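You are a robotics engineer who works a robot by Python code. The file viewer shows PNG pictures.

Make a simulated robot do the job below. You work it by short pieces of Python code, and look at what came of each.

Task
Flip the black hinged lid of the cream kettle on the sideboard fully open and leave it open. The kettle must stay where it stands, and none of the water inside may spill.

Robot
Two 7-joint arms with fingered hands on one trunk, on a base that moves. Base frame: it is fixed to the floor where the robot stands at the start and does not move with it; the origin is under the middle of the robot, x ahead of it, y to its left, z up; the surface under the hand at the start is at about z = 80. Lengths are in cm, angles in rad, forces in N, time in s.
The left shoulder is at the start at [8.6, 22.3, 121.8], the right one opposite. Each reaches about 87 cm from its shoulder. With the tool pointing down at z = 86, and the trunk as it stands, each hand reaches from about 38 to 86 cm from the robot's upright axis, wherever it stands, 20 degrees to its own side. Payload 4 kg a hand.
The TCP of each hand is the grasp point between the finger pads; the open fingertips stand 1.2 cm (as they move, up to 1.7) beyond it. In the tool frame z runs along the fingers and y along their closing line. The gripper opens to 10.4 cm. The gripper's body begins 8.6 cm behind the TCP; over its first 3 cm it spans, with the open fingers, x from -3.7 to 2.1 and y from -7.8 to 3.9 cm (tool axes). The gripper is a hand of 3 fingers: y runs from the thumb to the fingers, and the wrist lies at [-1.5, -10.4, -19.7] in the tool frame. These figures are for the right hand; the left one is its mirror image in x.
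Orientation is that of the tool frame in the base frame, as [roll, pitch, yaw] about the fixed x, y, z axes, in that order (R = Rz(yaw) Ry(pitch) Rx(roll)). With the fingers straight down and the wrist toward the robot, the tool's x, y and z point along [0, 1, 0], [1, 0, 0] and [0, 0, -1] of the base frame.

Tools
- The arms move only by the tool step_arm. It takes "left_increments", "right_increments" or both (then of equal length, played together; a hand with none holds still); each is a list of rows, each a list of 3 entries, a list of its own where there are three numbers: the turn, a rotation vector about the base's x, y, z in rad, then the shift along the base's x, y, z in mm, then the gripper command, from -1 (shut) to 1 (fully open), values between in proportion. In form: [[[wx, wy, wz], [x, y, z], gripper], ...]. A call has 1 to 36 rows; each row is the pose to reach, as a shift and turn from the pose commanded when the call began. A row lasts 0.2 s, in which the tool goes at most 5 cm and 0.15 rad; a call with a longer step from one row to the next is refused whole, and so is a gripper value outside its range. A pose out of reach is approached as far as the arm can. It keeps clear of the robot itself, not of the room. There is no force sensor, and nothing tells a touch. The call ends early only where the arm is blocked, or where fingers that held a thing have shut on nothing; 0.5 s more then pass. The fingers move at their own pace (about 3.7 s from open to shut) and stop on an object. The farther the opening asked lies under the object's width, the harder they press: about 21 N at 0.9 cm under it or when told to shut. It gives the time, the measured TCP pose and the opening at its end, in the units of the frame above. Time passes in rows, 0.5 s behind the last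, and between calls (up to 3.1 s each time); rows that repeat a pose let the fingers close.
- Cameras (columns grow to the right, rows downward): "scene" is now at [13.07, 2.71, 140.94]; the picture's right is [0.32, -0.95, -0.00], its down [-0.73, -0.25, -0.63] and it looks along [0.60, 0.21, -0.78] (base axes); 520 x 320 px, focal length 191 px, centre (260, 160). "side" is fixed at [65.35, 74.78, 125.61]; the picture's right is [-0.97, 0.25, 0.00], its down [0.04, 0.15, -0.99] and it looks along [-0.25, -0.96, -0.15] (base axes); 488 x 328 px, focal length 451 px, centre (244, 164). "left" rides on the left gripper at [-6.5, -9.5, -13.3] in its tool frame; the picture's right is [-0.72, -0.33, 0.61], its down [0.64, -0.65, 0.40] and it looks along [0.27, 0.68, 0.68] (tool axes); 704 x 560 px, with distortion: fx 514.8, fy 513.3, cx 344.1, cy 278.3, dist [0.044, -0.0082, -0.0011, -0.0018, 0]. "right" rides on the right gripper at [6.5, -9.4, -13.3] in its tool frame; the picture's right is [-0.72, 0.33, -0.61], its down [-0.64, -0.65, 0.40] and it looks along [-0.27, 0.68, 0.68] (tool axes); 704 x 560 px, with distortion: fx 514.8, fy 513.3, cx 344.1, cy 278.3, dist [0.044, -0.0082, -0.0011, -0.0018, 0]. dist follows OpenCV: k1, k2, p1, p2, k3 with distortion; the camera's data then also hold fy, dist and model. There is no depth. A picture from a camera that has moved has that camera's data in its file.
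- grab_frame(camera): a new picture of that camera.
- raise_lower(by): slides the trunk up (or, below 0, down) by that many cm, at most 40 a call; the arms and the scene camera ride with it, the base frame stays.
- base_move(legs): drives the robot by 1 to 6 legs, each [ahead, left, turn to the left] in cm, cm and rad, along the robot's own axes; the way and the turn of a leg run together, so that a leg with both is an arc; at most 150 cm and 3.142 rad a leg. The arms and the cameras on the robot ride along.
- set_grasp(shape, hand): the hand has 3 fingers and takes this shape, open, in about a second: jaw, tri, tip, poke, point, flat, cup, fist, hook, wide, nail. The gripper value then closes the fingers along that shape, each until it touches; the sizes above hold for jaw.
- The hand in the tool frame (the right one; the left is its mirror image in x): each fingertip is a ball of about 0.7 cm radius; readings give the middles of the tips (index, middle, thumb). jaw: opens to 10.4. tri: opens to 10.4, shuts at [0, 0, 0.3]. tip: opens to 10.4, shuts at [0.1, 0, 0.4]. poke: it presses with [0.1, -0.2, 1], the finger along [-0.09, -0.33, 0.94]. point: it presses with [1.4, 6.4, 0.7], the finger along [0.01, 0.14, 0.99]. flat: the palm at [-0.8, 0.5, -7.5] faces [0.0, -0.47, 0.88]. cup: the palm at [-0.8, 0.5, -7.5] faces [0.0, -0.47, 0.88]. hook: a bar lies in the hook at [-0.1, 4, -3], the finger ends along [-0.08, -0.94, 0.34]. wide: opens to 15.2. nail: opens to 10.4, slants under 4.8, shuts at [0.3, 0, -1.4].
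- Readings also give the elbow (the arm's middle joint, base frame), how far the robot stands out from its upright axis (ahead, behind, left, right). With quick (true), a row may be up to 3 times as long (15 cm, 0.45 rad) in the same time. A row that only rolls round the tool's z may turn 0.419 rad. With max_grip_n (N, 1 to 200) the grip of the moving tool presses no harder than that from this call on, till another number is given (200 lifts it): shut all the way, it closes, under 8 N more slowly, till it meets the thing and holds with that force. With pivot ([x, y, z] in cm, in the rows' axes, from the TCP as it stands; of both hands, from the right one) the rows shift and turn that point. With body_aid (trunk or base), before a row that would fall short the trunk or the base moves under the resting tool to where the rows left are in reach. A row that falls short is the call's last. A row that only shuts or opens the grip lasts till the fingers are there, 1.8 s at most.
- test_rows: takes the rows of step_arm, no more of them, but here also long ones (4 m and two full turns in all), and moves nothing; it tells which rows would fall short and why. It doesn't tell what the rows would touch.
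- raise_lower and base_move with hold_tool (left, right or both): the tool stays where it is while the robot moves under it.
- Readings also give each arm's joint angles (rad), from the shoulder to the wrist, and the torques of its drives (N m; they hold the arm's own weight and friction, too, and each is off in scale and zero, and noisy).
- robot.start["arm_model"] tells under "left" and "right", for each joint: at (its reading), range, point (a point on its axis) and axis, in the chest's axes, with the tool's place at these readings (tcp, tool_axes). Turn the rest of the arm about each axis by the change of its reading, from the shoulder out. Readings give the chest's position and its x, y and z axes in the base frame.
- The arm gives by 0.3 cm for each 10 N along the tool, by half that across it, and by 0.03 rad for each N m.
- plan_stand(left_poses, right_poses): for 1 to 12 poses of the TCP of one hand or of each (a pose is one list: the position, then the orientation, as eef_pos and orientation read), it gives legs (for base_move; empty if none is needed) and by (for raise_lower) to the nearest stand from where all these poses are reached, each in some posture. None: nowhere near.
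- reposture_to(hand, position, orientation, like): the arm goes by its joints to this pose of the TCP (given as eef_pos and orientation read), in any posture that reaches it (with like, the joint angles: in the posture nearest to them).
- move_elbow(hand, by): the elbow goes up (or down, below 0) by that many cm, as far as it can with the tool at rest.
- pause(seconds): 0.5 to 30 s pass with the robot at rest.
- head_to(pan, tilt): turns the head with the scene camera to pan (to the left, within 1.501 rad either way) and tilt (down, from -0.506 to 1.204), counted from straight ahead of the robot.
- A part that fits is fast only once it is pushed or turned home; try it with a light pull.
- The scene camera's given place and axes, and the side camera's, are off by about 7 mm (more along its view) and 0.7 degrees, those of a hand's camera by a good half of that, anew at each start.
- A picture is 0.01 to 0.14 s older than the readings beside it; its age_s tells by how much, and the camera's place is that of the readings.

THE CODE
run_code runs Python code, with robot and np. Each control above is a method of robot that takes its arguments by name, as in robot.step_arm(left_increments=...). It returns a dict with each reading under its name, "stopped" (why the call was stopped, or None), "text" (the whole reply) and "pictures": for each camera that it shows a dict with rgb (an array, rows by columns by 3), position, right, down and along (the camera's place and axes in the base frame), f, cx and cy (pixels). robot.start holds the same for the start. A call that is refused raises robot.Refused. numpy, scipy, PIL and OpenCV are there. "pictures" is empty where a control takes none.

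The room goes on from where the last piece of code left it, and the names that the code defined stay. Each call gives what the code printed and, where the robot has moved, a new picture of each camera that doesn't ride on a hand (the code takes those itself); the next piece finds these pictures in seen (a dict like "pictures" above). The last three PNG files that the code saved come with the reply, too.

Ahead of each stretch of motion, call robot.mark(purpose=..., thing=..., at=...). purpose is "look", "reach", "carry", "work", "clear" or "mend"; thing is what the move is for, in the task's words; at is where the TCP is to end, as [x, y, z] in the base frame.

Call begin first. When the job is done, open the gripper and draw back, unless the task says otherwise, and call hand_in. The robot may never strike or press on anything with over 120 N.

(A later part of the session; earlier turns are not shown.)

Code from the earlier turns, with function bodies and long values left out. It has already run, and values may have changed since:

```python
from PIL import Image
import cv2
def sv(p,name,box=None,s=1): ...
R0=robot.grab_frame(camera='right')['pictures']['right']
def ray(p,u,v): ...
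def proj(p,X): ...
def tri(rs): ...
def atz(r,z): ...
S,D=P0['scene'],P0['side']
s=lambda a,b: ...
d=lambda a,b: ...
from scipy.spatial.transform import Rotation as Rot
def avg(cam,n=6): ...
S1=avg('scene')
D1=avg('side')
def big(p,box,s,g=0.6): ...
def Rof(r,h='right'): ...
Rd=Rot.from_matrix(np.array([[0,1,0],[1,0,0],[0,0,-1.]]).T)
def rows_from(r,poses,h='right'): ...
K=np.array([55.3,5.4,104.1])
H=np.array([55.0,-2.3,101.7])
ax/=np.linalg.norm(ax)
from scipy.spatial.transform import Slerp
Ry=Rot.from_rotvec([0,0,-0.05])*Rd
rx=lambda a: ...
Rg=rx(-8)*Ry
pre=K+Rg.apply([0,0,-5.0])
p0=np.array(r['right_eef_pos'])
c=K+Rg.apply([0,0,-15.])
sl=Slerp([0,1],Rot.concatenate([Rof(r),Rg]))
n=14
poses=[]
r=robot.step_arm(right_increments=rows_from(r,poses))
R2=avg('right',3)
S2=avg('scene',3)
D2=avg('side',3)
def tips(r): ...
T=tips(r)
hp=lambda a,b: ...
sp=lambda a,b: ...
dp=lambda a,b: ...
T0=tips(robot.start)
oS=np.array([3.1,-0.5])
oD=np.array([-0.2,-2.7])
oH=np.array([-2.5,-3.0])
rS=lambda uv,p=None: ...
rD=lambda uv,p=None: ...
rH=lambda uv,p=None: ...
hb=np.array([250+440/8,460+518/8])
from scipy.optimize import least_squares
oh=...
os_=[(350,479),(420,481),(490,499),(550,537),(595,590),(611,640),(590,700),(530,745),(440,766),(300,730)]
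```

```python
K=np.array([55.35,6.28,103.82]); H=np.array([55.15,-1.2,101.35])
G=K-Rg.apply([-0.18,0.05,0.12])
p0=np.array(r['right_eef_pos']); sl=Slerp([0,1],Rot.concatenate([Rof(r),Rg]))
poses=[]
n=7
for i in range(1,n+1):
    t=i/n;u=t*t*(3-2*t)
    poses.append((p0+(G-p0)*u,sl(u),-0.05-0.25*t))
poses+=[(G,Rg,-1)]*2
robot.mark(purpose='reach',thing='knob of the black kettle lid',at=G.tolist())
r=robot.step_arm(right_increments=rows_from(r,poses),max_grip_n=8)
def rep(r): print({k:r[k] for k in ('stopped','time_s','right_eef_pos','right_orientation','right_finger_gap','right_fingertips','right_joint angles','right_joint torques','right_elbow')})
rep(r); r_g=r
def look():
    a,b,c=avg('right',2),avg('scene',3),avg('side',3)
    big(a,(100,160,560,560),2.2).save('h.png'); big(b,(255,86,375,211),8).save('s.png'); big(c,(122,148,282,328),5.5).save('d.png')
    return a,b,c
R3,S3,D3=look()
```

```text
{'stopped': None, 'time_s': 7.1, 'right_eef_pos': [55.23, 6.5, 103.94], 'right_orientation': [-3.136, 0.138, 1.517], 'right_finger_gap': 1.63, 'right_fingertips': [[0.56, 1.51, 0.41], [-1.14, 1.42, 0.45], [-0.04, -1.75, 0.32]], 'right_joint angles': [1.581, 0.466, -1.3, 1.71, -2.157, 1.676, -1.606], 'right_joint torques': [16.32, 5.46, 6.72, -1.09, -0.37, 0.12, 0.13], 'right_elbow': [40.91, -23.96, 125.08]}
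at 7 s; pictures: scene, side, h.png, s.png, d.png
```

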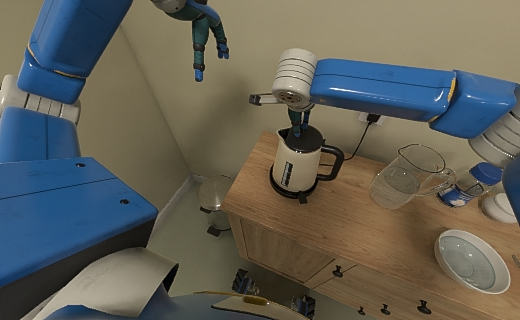

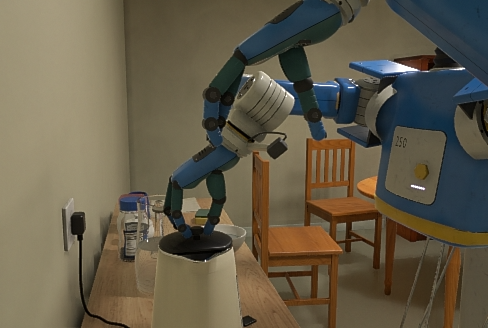

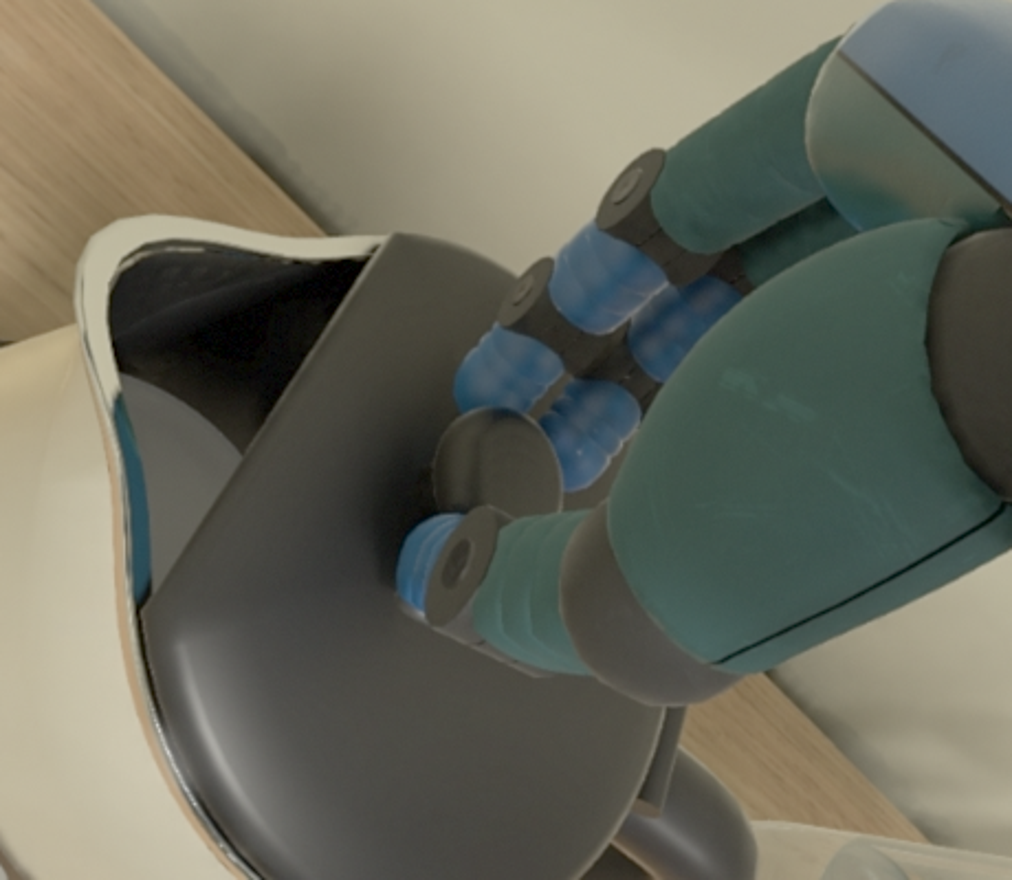

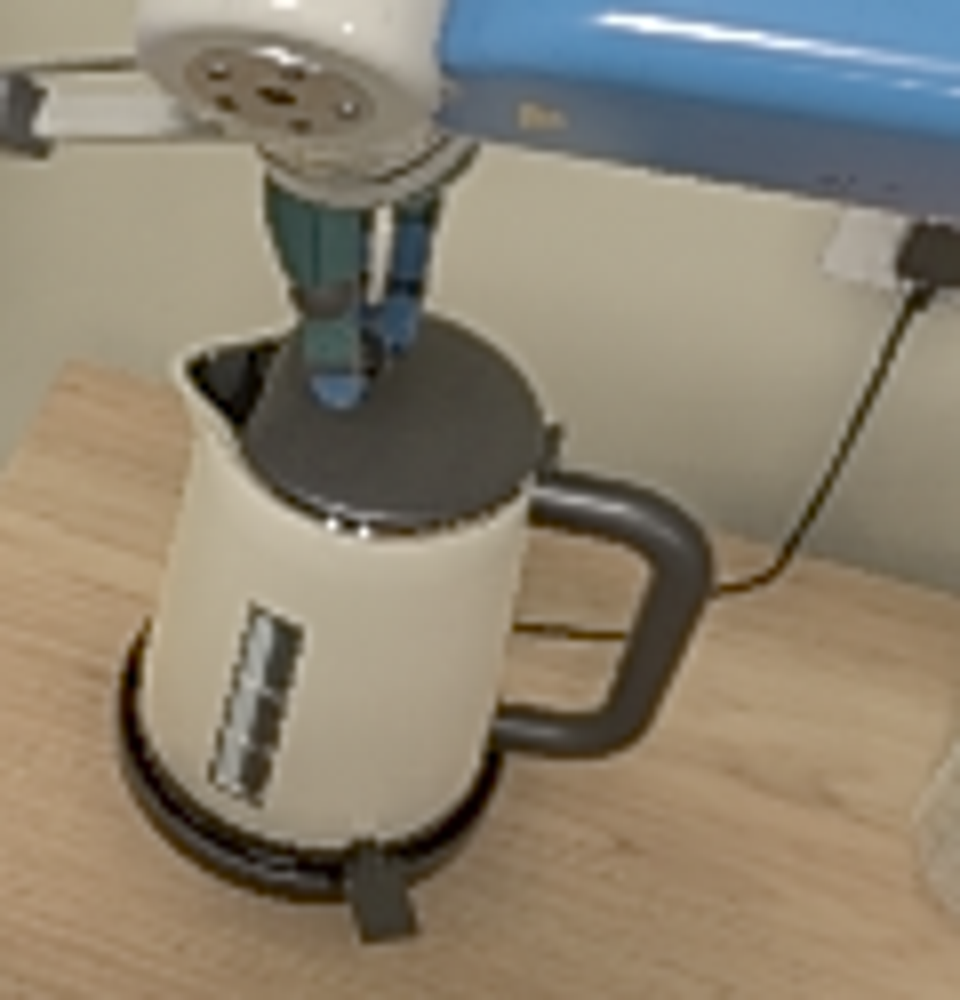

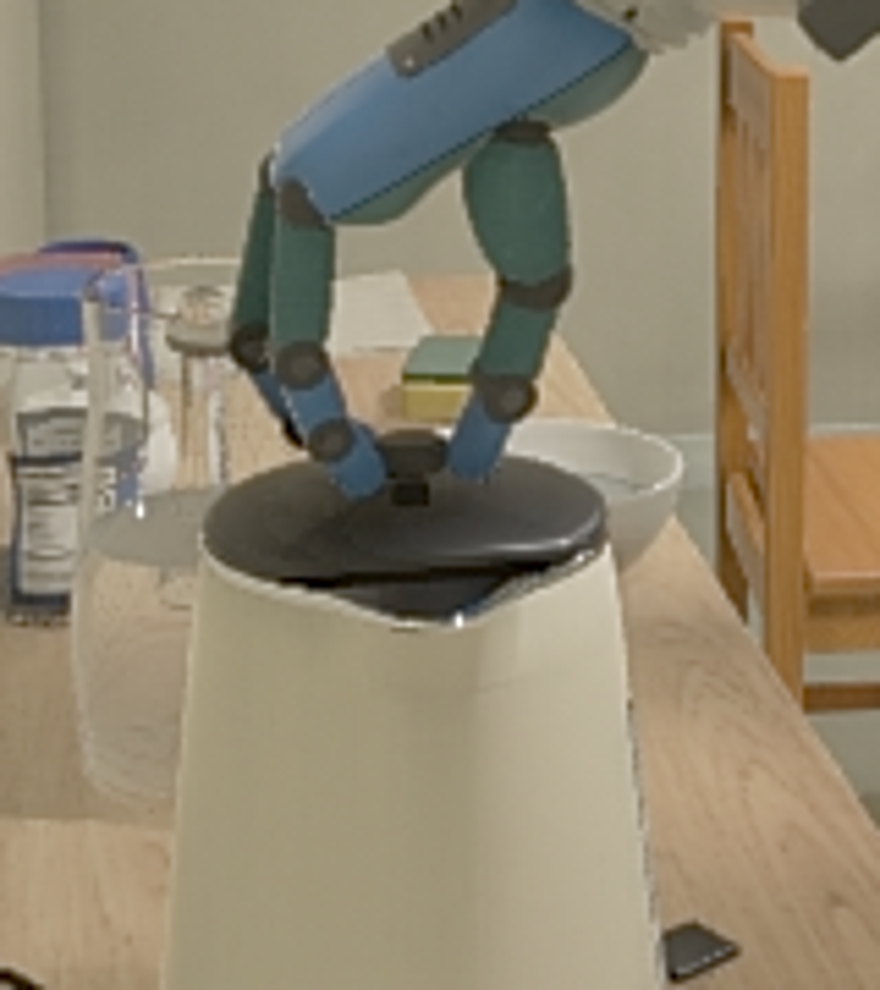

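```python
hp=lambda a,b:np.array([100+a/2.2,160+b/2.2])
print('barrel',atz(rH(hp(648,807),R3),101.35))
kt=Rof(r_g).inv().apply(K-np.array(r_g['right_eef_pos'])); Rg0=Rof(r_g); print(kt)
FR=0.82
def pose(a):
    R=rx(FR*a)*Rg0
    return H+rx(a).apply(K-H)-R.apply(kt),R
def arc(a0,angs,g=-1):
    p0,R0_=pose(a0)
    return [[(pose(a)[1]*R0_.inv()).as_rotvec().tolist(),((pose(a)[0]-p0)*10).tolist(),g] for a in angs]
robot.mark(purpose='work',thing='black hinged lid of the kettle',at=pose(45)[0].tolist())
r=robot.step_arm(right_increments=arc(0,[1.5,4,8,13,18,23,28,33,38,42,45])); rep(r)
R4,S4,D4=look()
def shift(a,b,box):
    g=lambda p:cv2.cvtColor(np.asarray(p['rgb'],np.float32),cv2.COLOR_RGB2GRAY)
    x0,y0,x1,y1=box
    W=np.array([[1,0,x0],[0,1,y0]],np.float32)
    cc,W=cv2.findTransformECC(g(a)[y0:y1,x0:x1],g(b),W,cv2.MOTION_TRANSLATION,(3,100,1e-5),None,1)
    return (W[:,2]-[x0,y0]).round(2),round(cc,3)
def still(S_,D_): print('scene kettle',shift(S3,S_,(276,155,345,185)),'ref',shift(S3,S_,(220,190,260,230)),'side',shift(D3,D_,(152,258,242,300)))
still(S4,D4)
```

```text
barrel [ 53.865  -1.047 101.35 ]
[-0.195  0.132  0.147]
{'stopped': None, 'time_s': 9.7, 'right_eef_pos': [55.19, 2.42, 108.79], 'right_orientation': [-3.136, -0.503, 1.513], 'right_finger_gap': 1.58, 'right_fingertips': [[0.56, 1.42, 0.33], [-1.14, 1.42, 0.45], [-0.04, -1.75, 0.32]], 'right_joint angles': [1.26, 0.874, -1.002, 2.073, -2.21, 1.253, -1.436], 'right_joint torques': [15.43, 5.05, 6.82, -0.6, -0.22, -0.21, 0.11], 'right_elbow': [36.39, -38.77, 120.36]}
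scene kettle (array([-0.23, -0.02]), 0.987) ref (array([-0.12,  0.02]), 0.997) side (array([ 0.  , -0.05]), 0.958)
at 10 s; pictures: scene, side, h.png, s.png, d.png
```

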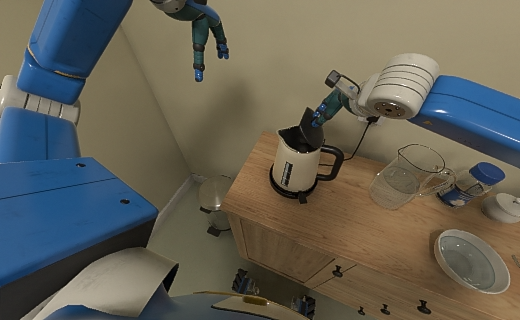

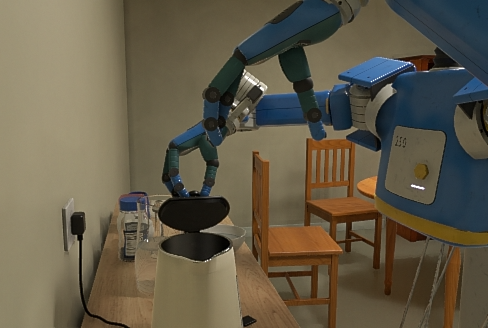

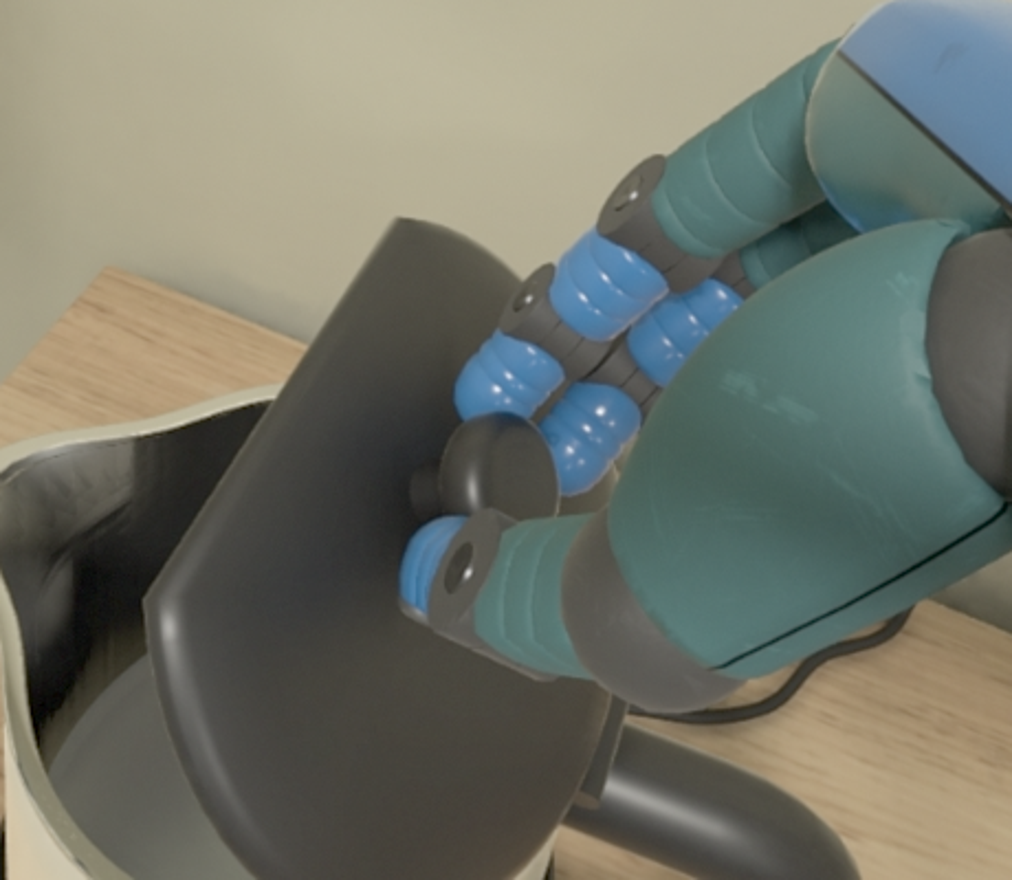

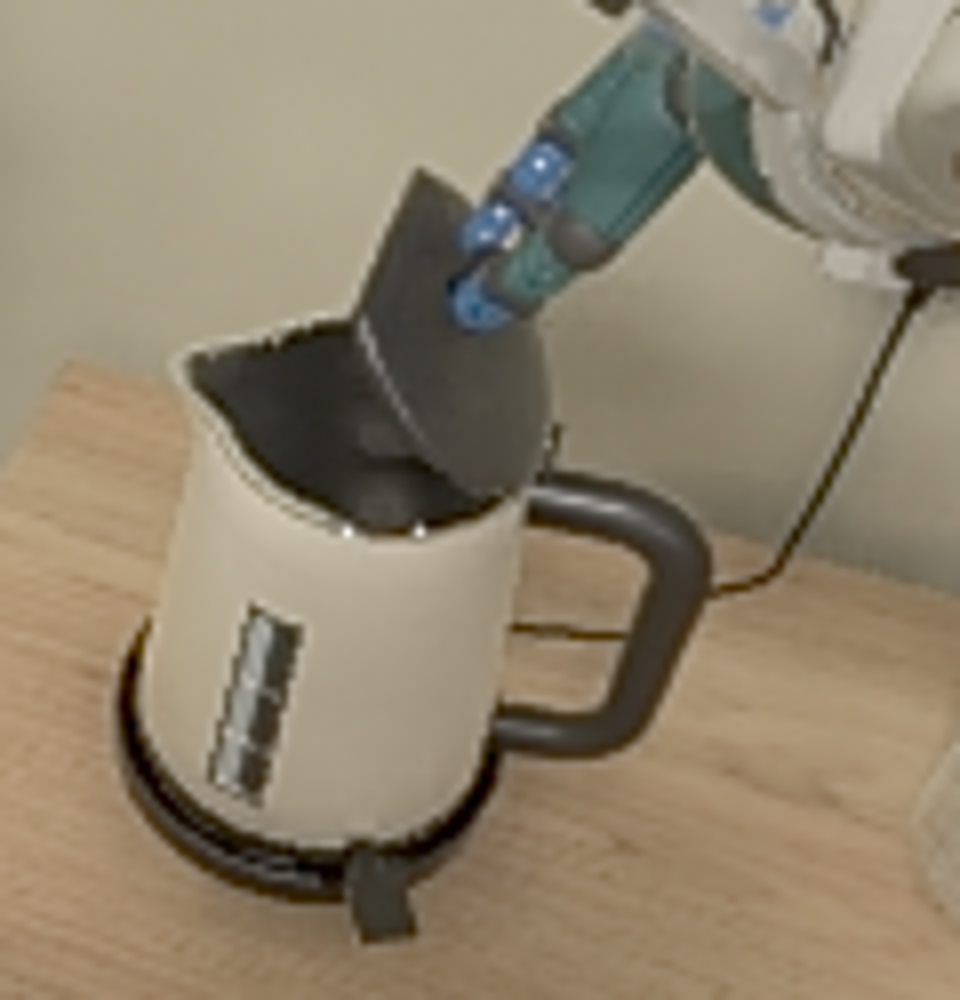

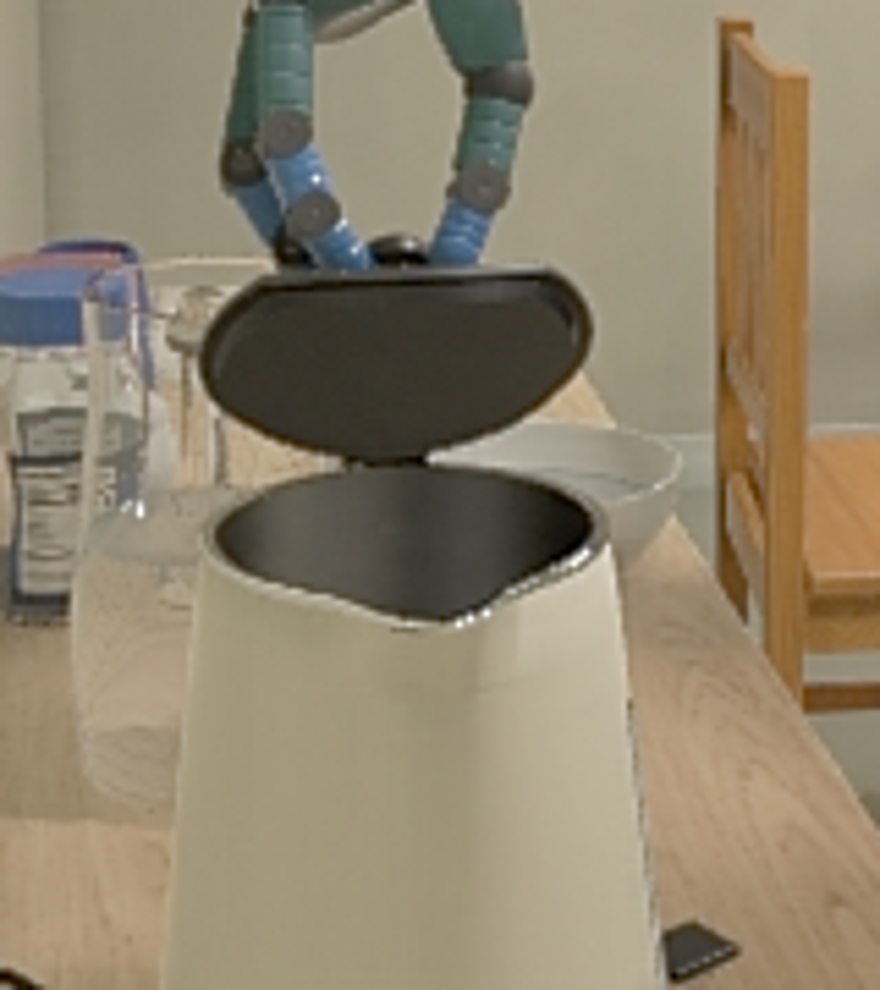

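```python
def check():
    a,b,c=look()
    ks=shift(S3,b,(276,155,345,185))[0]-shift(S3,b,(220,190,260,230))[0]
    ds=shift(D4,c,(152,250,242,300))[0]
    kn=shift(R4,a,(298,345,358,395))
    err=np.array(r['right_eef_pos'])-pose(ang)[0]
    print(ang,'kettle',ks,ds,'knob',kn,'err',err,'gap',r['right_finger_gap'],r['right_joint torques'],r['right_elbow'])
    return abs(ks[0])<0.35 and np.abs(ds).max()<0.35 and np.abs(kn[0]).max()<5 and np.abs(err).max()<0.25 and r['stopped'] is None
robot.mark(purpose='work',thing='black hinged lid of the kettle',at=pose(96)[0].tolist())
r=robot.step_arm(right_increments=arc(45,[48,53,58,63,68,73,77,80])); ang=80
ok=check()
while ok and ang<95:
    r=robot.step_arm(right_increments=arc(ang,[ang+2.5,ang+5])); ang+=5
    ok=check()
rep(r)
```

```text
80 kettle [-0.12 -0.11] [-0.12 -0.08] knob (array([ 1.55, -0.44]), 0.829) err [ 0.122 -0.072  0.16 ] gap 1.59 [13.24, 7.94, 7.98, 0.29, -0.55, -0.68, 0.23] [27.67, -47.04, 114.5]
85 kettle [0.41 0.02] [-0.8  -2.23] knob (array([ 0.22, -0.83]), 0.818) err [ 0.246 -0.011  0.23 ] gap 1.59 [11.53, 8.78, 7.03, 0.32, -0.23, -0.51, 0.05] [26.3, -47.69, 113.91]
{'stopped': None, 'time_s': 12.7, 'right_eef_pos': [55.0, -3.04, 109.49], 'right_orientation': [-3.135, -1.072, 1.517], 'right_finger_gap': 1.59, 'right_fingertips': [[0.56, 1.42, 0.33], [-1.14, 1.42, 0.45], [0.01, -1.67, 0.31]], 'right_joint angles': [0.784, 1.121, -0.766, 2.171, -2.262, 0.606, -1.36], 'right_joint torques': [11.53, 8.78, 7.03, 0.32, -0.23, -0.51, 0.05], 'right_elbow': [26.3, -47.69, 113.91]}
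at 13 s; pictures: scene, side, h.png, s.png, d.png
```

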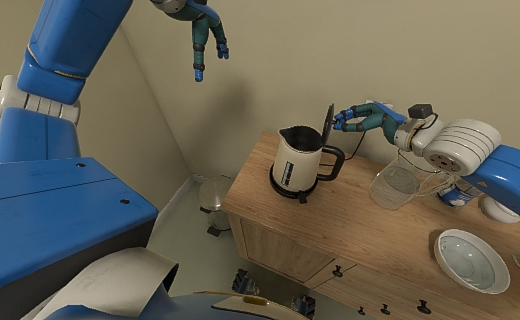

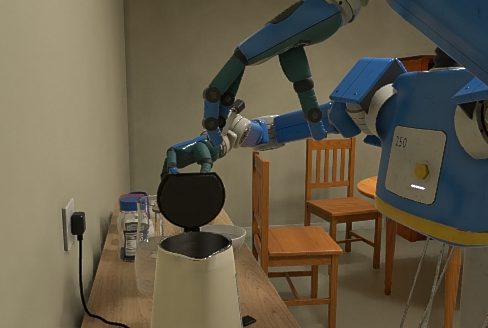

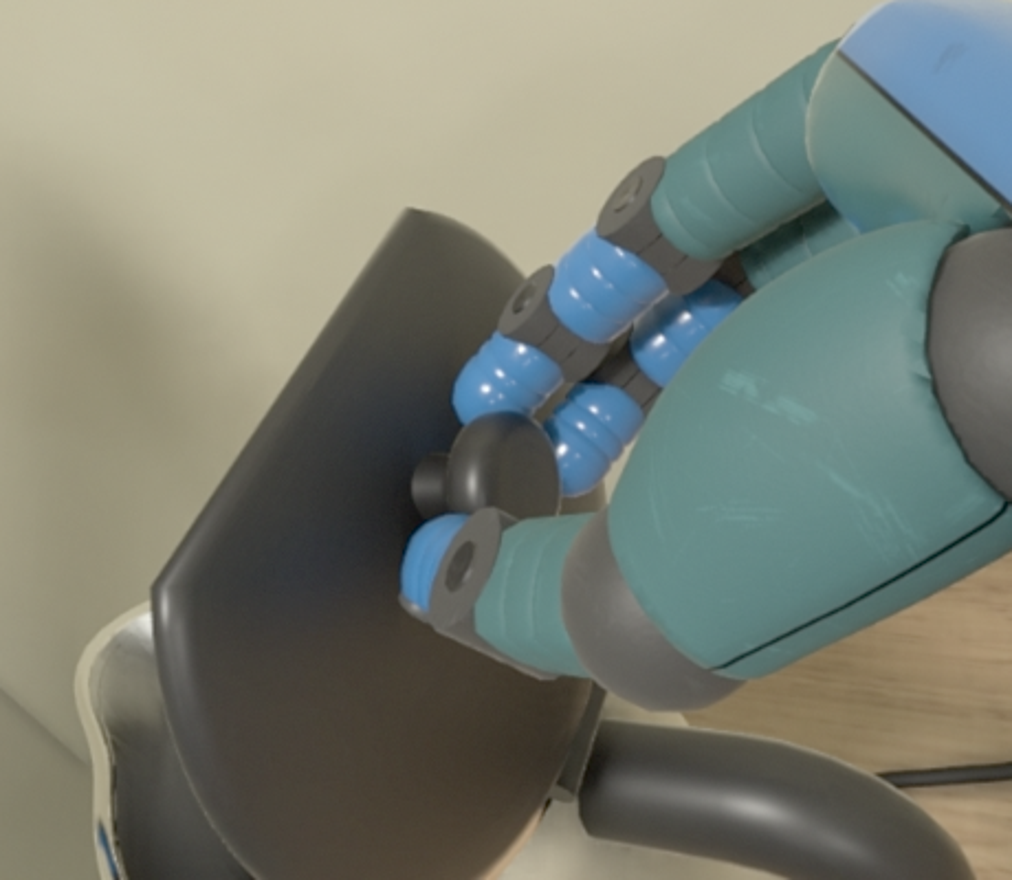

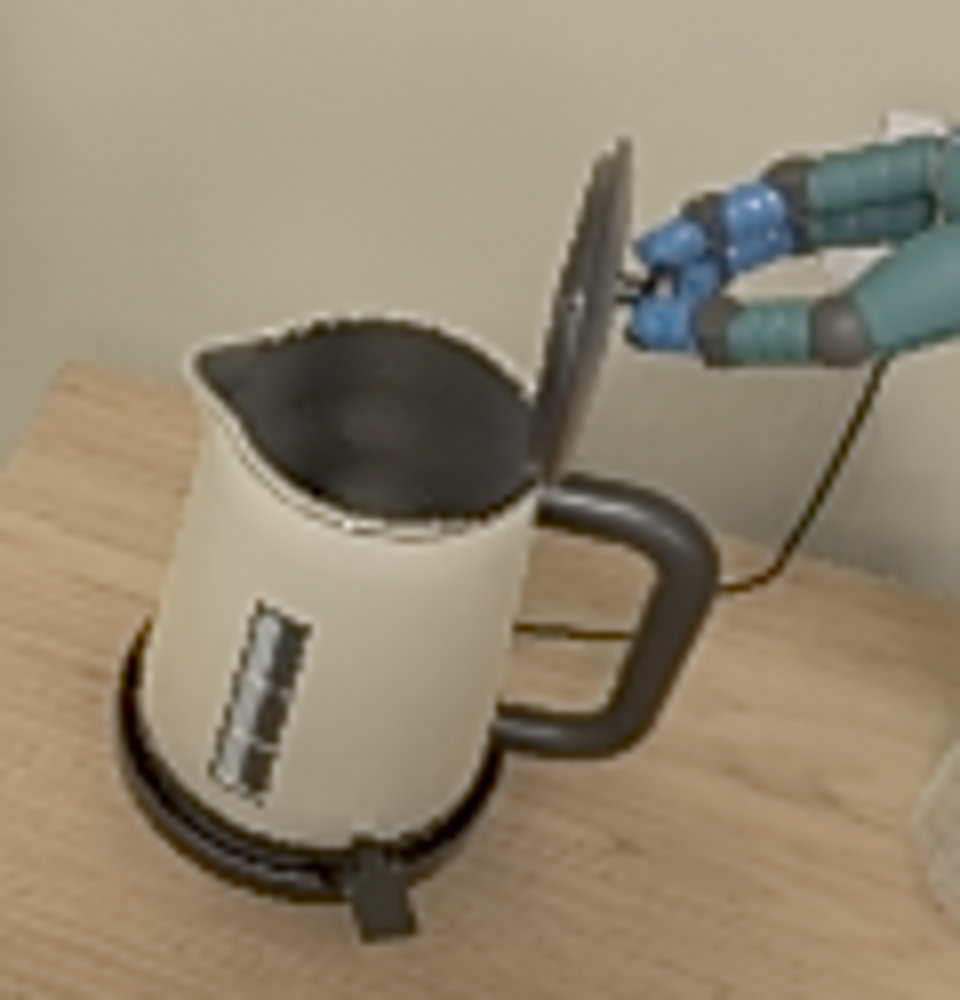

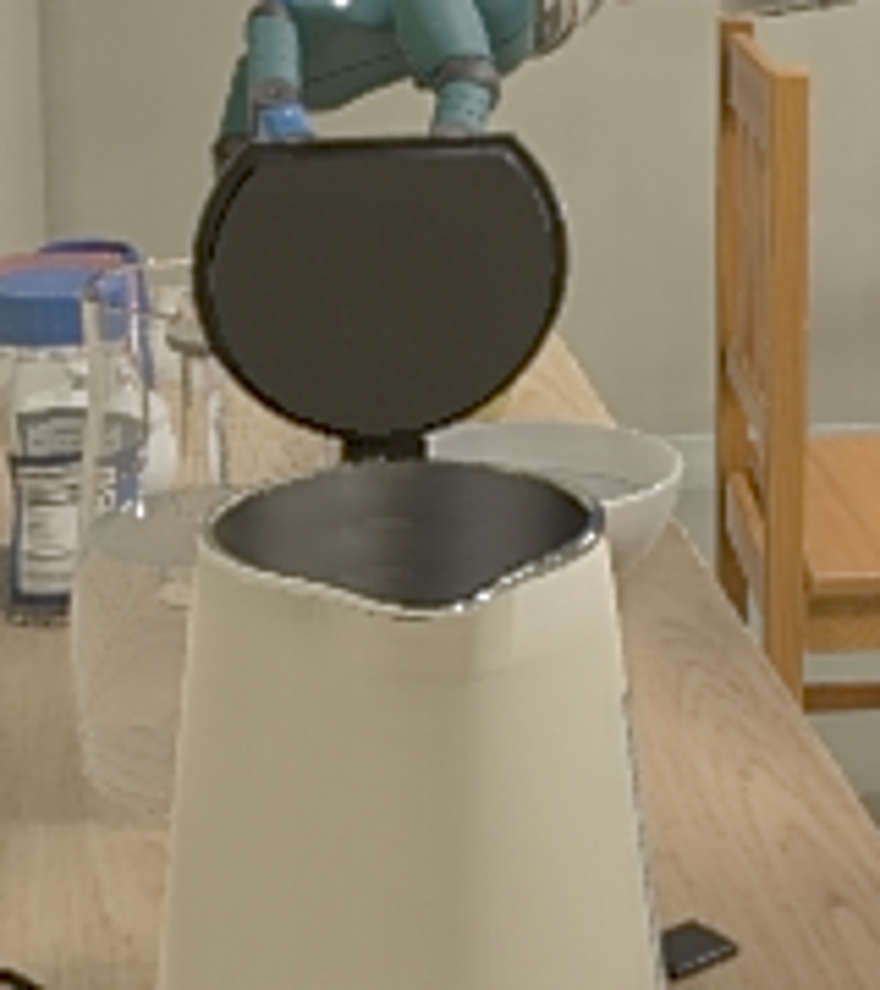

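```python
R5,S5,D5=look()
robot.mark(purpose='clear',thing='black hinged lid of the kettle',at=pose(81.5)[0].tolist())
rows=arc(85,[83.5,82,81.5])+arc(85,[81.5],-0.15)
r=robot.step_arm(right_increments=rows); ang=81.5; rep(r)
R6,S6,D6=look(); still(S6,D6); print(shift(D4,D6,(152,250,242,300)),'lid',shift(D5,D6,(155,170,230,222)))
```

```text
{'stopped': None, 'time_s': 15.2, 'right_eef_pos': [54.91, -2.45, 109.44], 'right_orientation': [-3.12, -1.026, 1.502], 'right_finger_gap': 4.34, 'right_fingertips': [[0.6, 2.87, 0.43], [-1.05, 2.92, 0.41], [-0.01, -2.98, 0.32]], 'right_joint angles': [0.826, 1.107, -0.782, 2.176, -2.258, 0.672, -1.36], 'right_joint torques': [12.77, 6.64, 6.49, 0.79, -0.25, -0.7, 0.17], 'right_elbow': [27.53, -47.3, 114.31]}
scene kettle (array([-0.48, -0.09]), 0.974) ref (array([-0.17, -0.02]), 0.995) side (array([-1.13, -0.09]), 0.965)
(array([-1.05, -0.05]), 0.969) lid (array([0.34, 0.73]), 0.95)
at 15 s; pictures: scene, side, h.png, s.png, d.png
```

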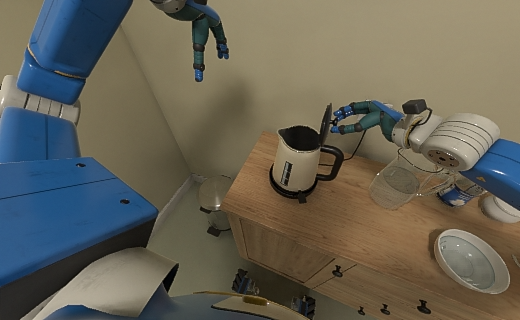

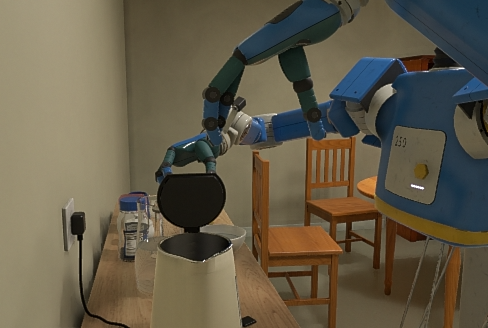

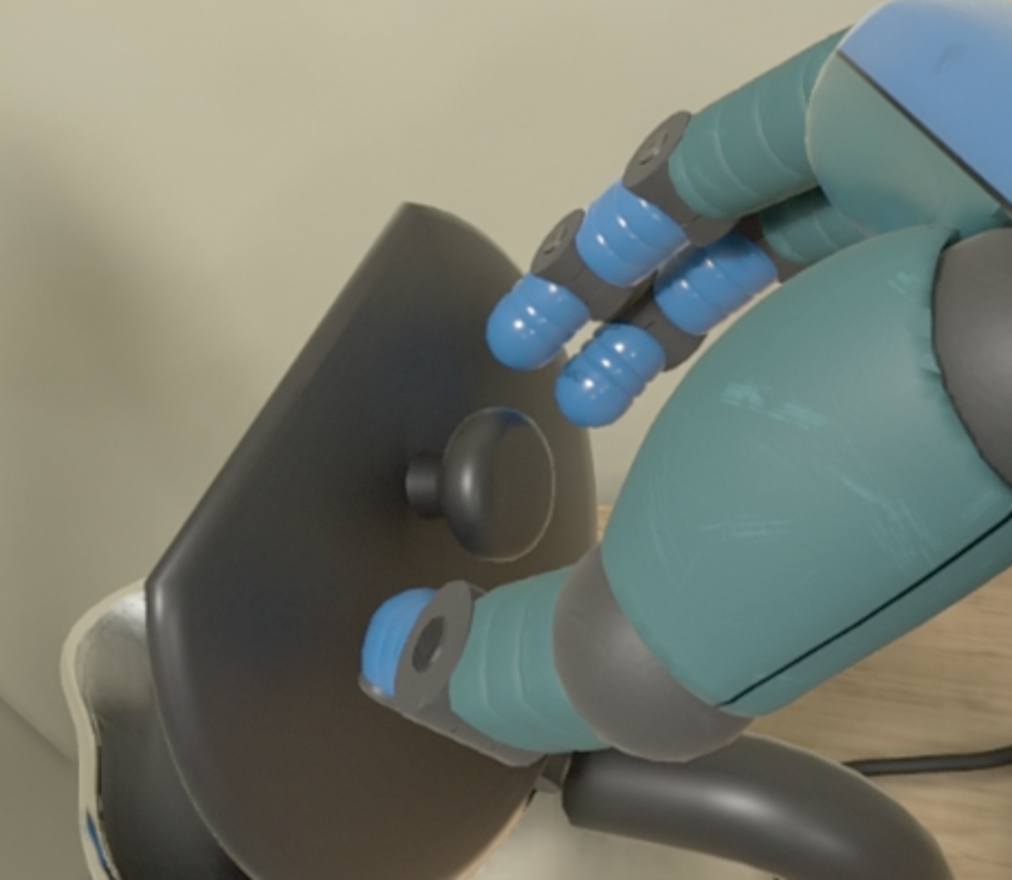

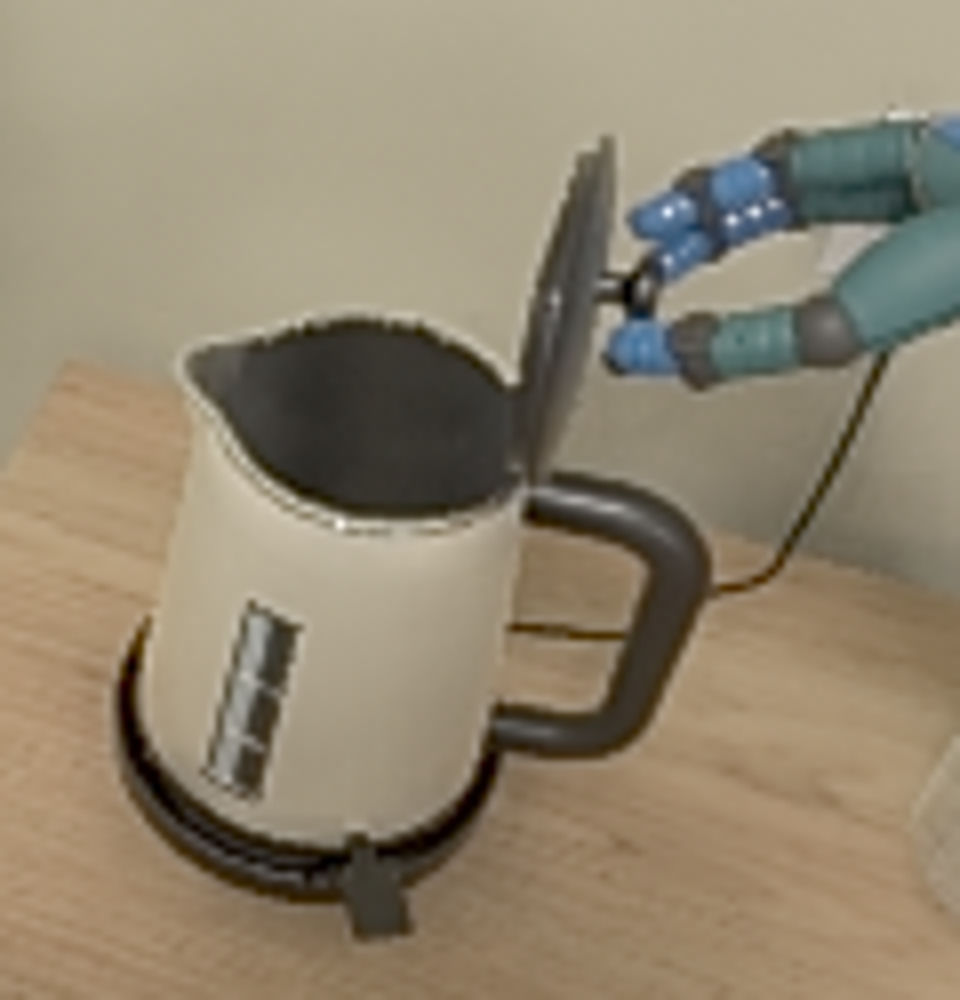

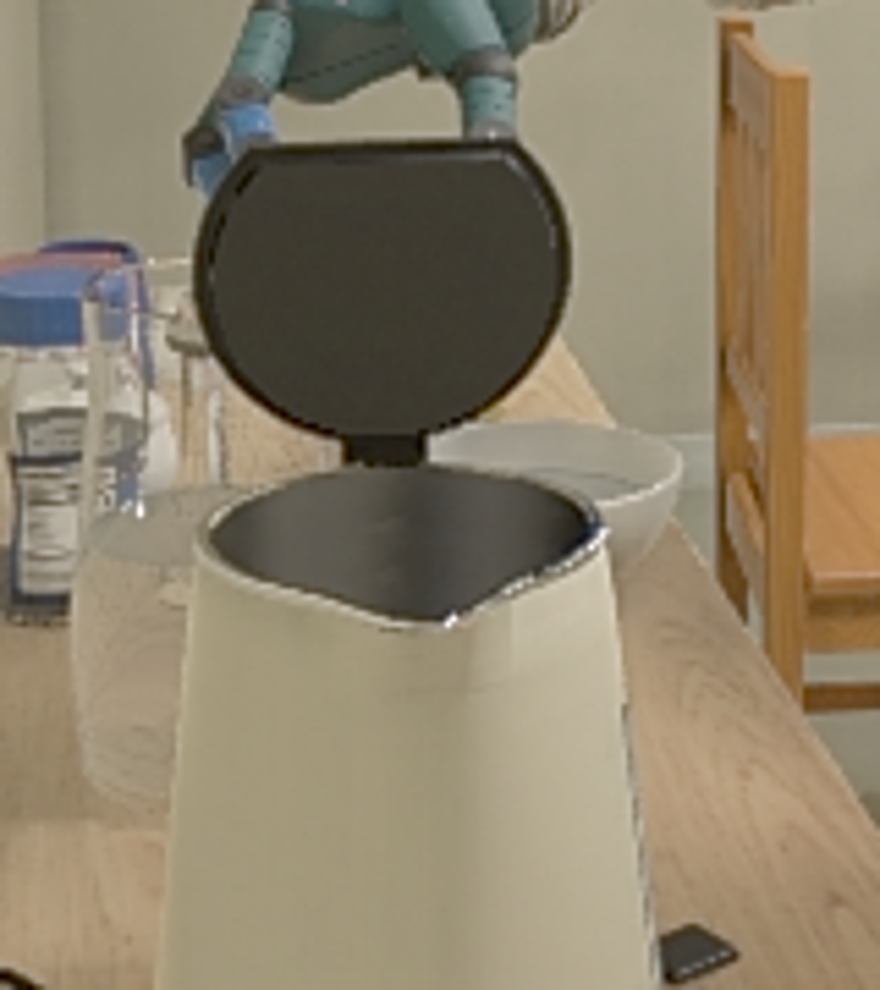

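```python
sp=lambda a,b:np.array([255+a/8,86+b/8]); dp=lambda a,b:np.array([122+a/5.5,148+b/5.5])
fw=np.cross([0,0,1],ax)
angle=lambda v:np.degrees(np.arctan2(v[2],v@fw))
def inplane(rr,X):
    o,d=rr; return o+d*((X-o)@ax)/(d@ax)
SP=np.array([55.835,12.97,100.98]);CN=np.array([51.76,9.33,101.35]);BN=np.array([53.86,-1.1,101.35])
for nm,p,spout,cor,bar in (('shut',R3,(100,232),(140,610),(648,807)),('at stop',R5,(85,652),(152,590),(565,794)),('now',R6,(70,636),(146,583),(546,786))):
    a=inplane(rH(hp(*spout),p),SP);b=inplane(rH(hp(*cor),p),CN);c=inplane(rH(hp(*bar),p),BN)
    print(nm,a,b,c,'rim',angle(a-c).round(1),'lid',angle(b-c).round(1),'lid-rim',(angle(b-c)-angle(a-c)).round(1))
k6=tri([rH(hp(498,484),R6),rS(sp(640,289),S6)]);print(k6,angle(k6[0]-H)-angle(K-H))
```

```text
shut [ 55.829  12.847 101.289] [ 51.76    9.33  101.239] [ 53.863  -1.042 101.354] rim -0.3 lid -0.6 lid-rim -0.4
at stop [ 55.811  12.483 101.526] [ 51.293  -0.005 111.777] [ 53.841  -1.471 101.544] rim -0.1 lid 82.6 lid-rim 82.6
now [ 55.828  12.826 101.002] [ 51.325   0.629 111.503] [ 53.867  -0.955 101.115] rim -0.5 lid 82.0 lid-rim 82.5
(array([ 55.097,  -2.253, 109.028]), [np.float64(0.10388302269228286), np.float64(0.10388302269228612)]) 79.54657053029345
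at 15 s; pictures: none, as the robot has not moved
```

```python
p0=np.array(r['right_eef_pos']);Rn=Rof(r)
c=p0+Rn.apply([0,0,-6]); e=p0+np.array([-3,-9,10.])
n=9;poses=[]
for i in range(1,n+1):
    t=i/n;u=t*t*(3-2*t)
    poses.append(((1-u)**2*p0+2*u*(1-u)*c+u*u*e,Rn,-0.15+1.15*t))
robot.mark(purpose='clear',thing='black hinged lid of the kettle',at=e.tolist())
r=robot.step_arm(right_increments=[[a,b,min(1,g)] for a,b,g in rows_from(r,poses)]); rep(r)
R7,S7,D7=look(); still(S7,D7); print('lid',shift(D6,D7,(155,188,230,232)),shift(S6,S7,(312,112,331,148)))
```

```text
{'stopped': None, 'time_s': 17.4, 'right_eef_pos': [51.81, -11.59, 119.51], 'right_orientation': [-3.119, -1.027, 1.499], 'right_finger_gap': 9.65, 'right_fingertips': [[0.61, 5.78, 0.3], [-1.09, 5.89, 0.41], [0.01, -5.89, 0.17]], 'right_joint angles': [0.855, 1.546, -0.616, 2.244, -1.621, 0.546, -1.655], 'right_joint torques': [9.75, 8.04, 6.6, -1.33, 0.08, -0.89, 0.05], 'right_elbow': [19.12, -52.43, 124.77]}
scene kettle (array([-0.57, -0.1 ]), 0.974) ref (array([-0.24, -0.02]), 0.993) side (array([-1.14, -0.08]), 0.96)
lid (array([-0.05,  0.03]), 0.969) (array([-0.22, -0.17]), 0.978)
at 20 s; pictures: scene, side, h.png, s.png, d.png
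```

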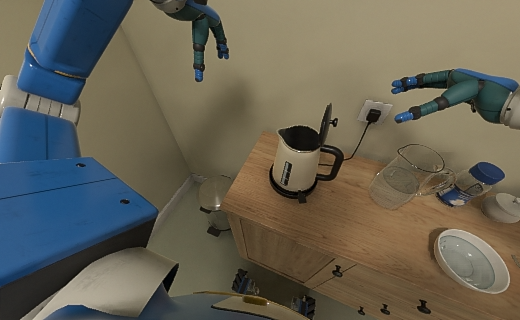

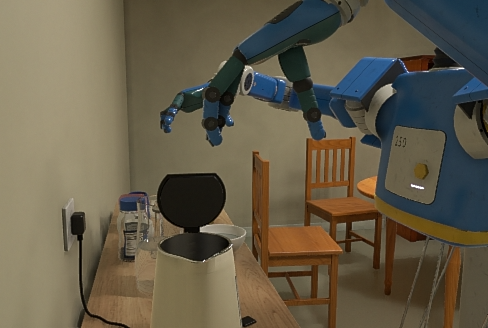

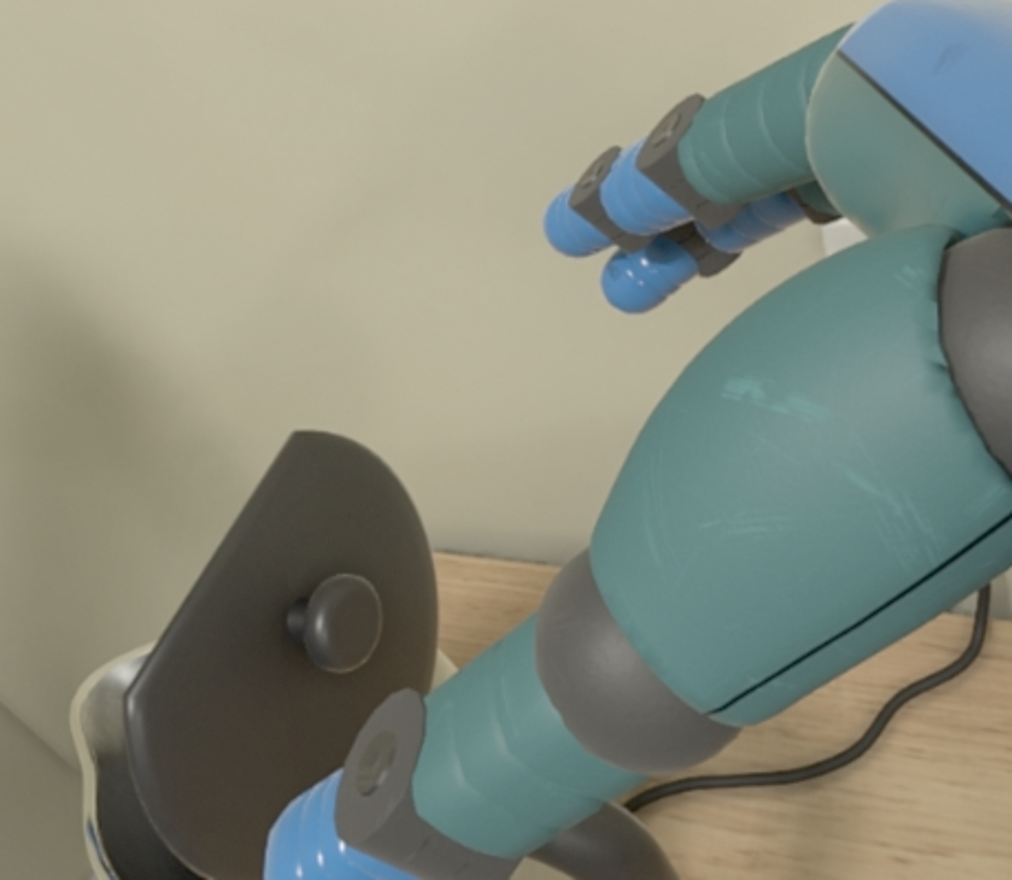

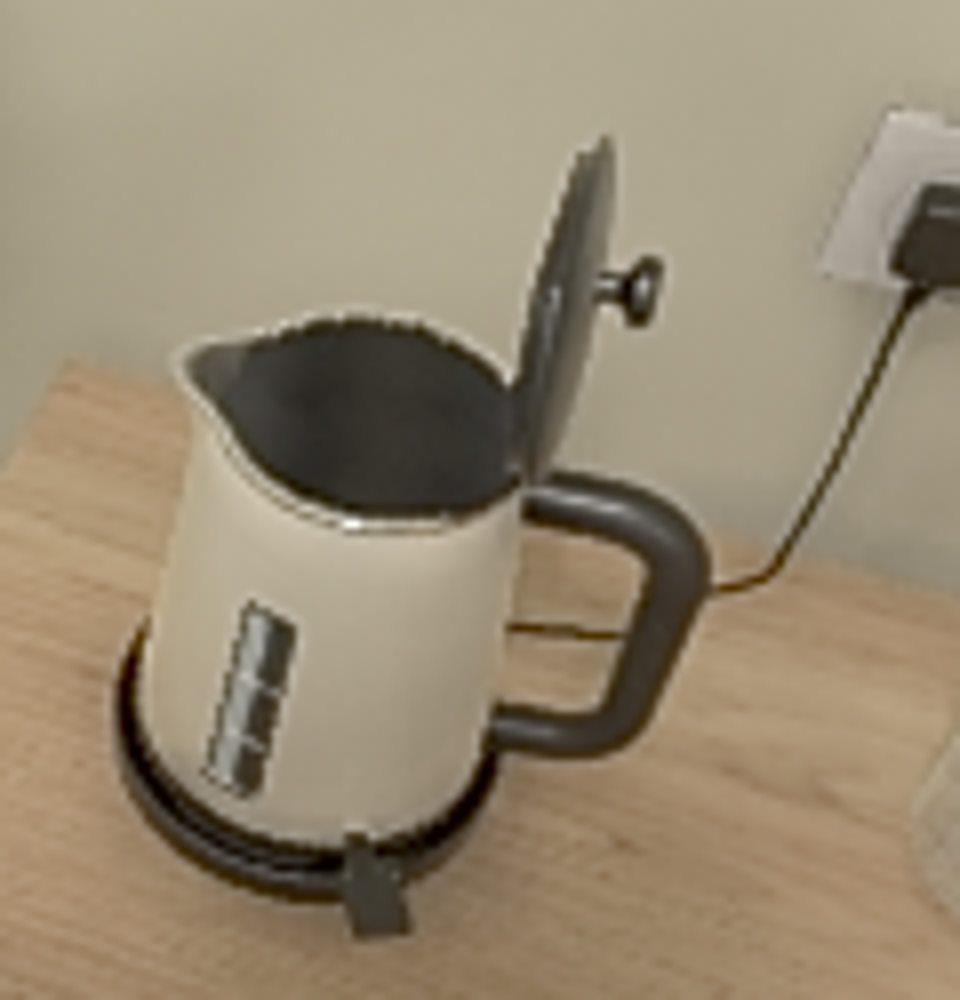

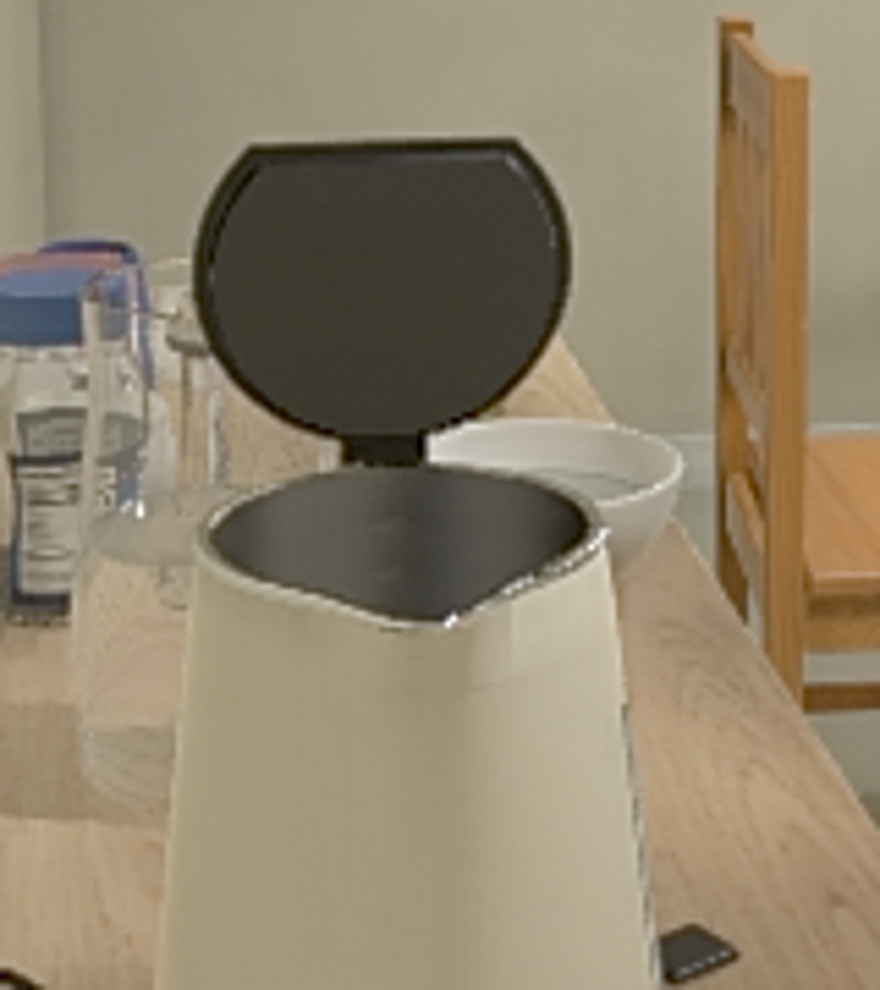

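Request:
hand_in()

```text
Handed in.
```

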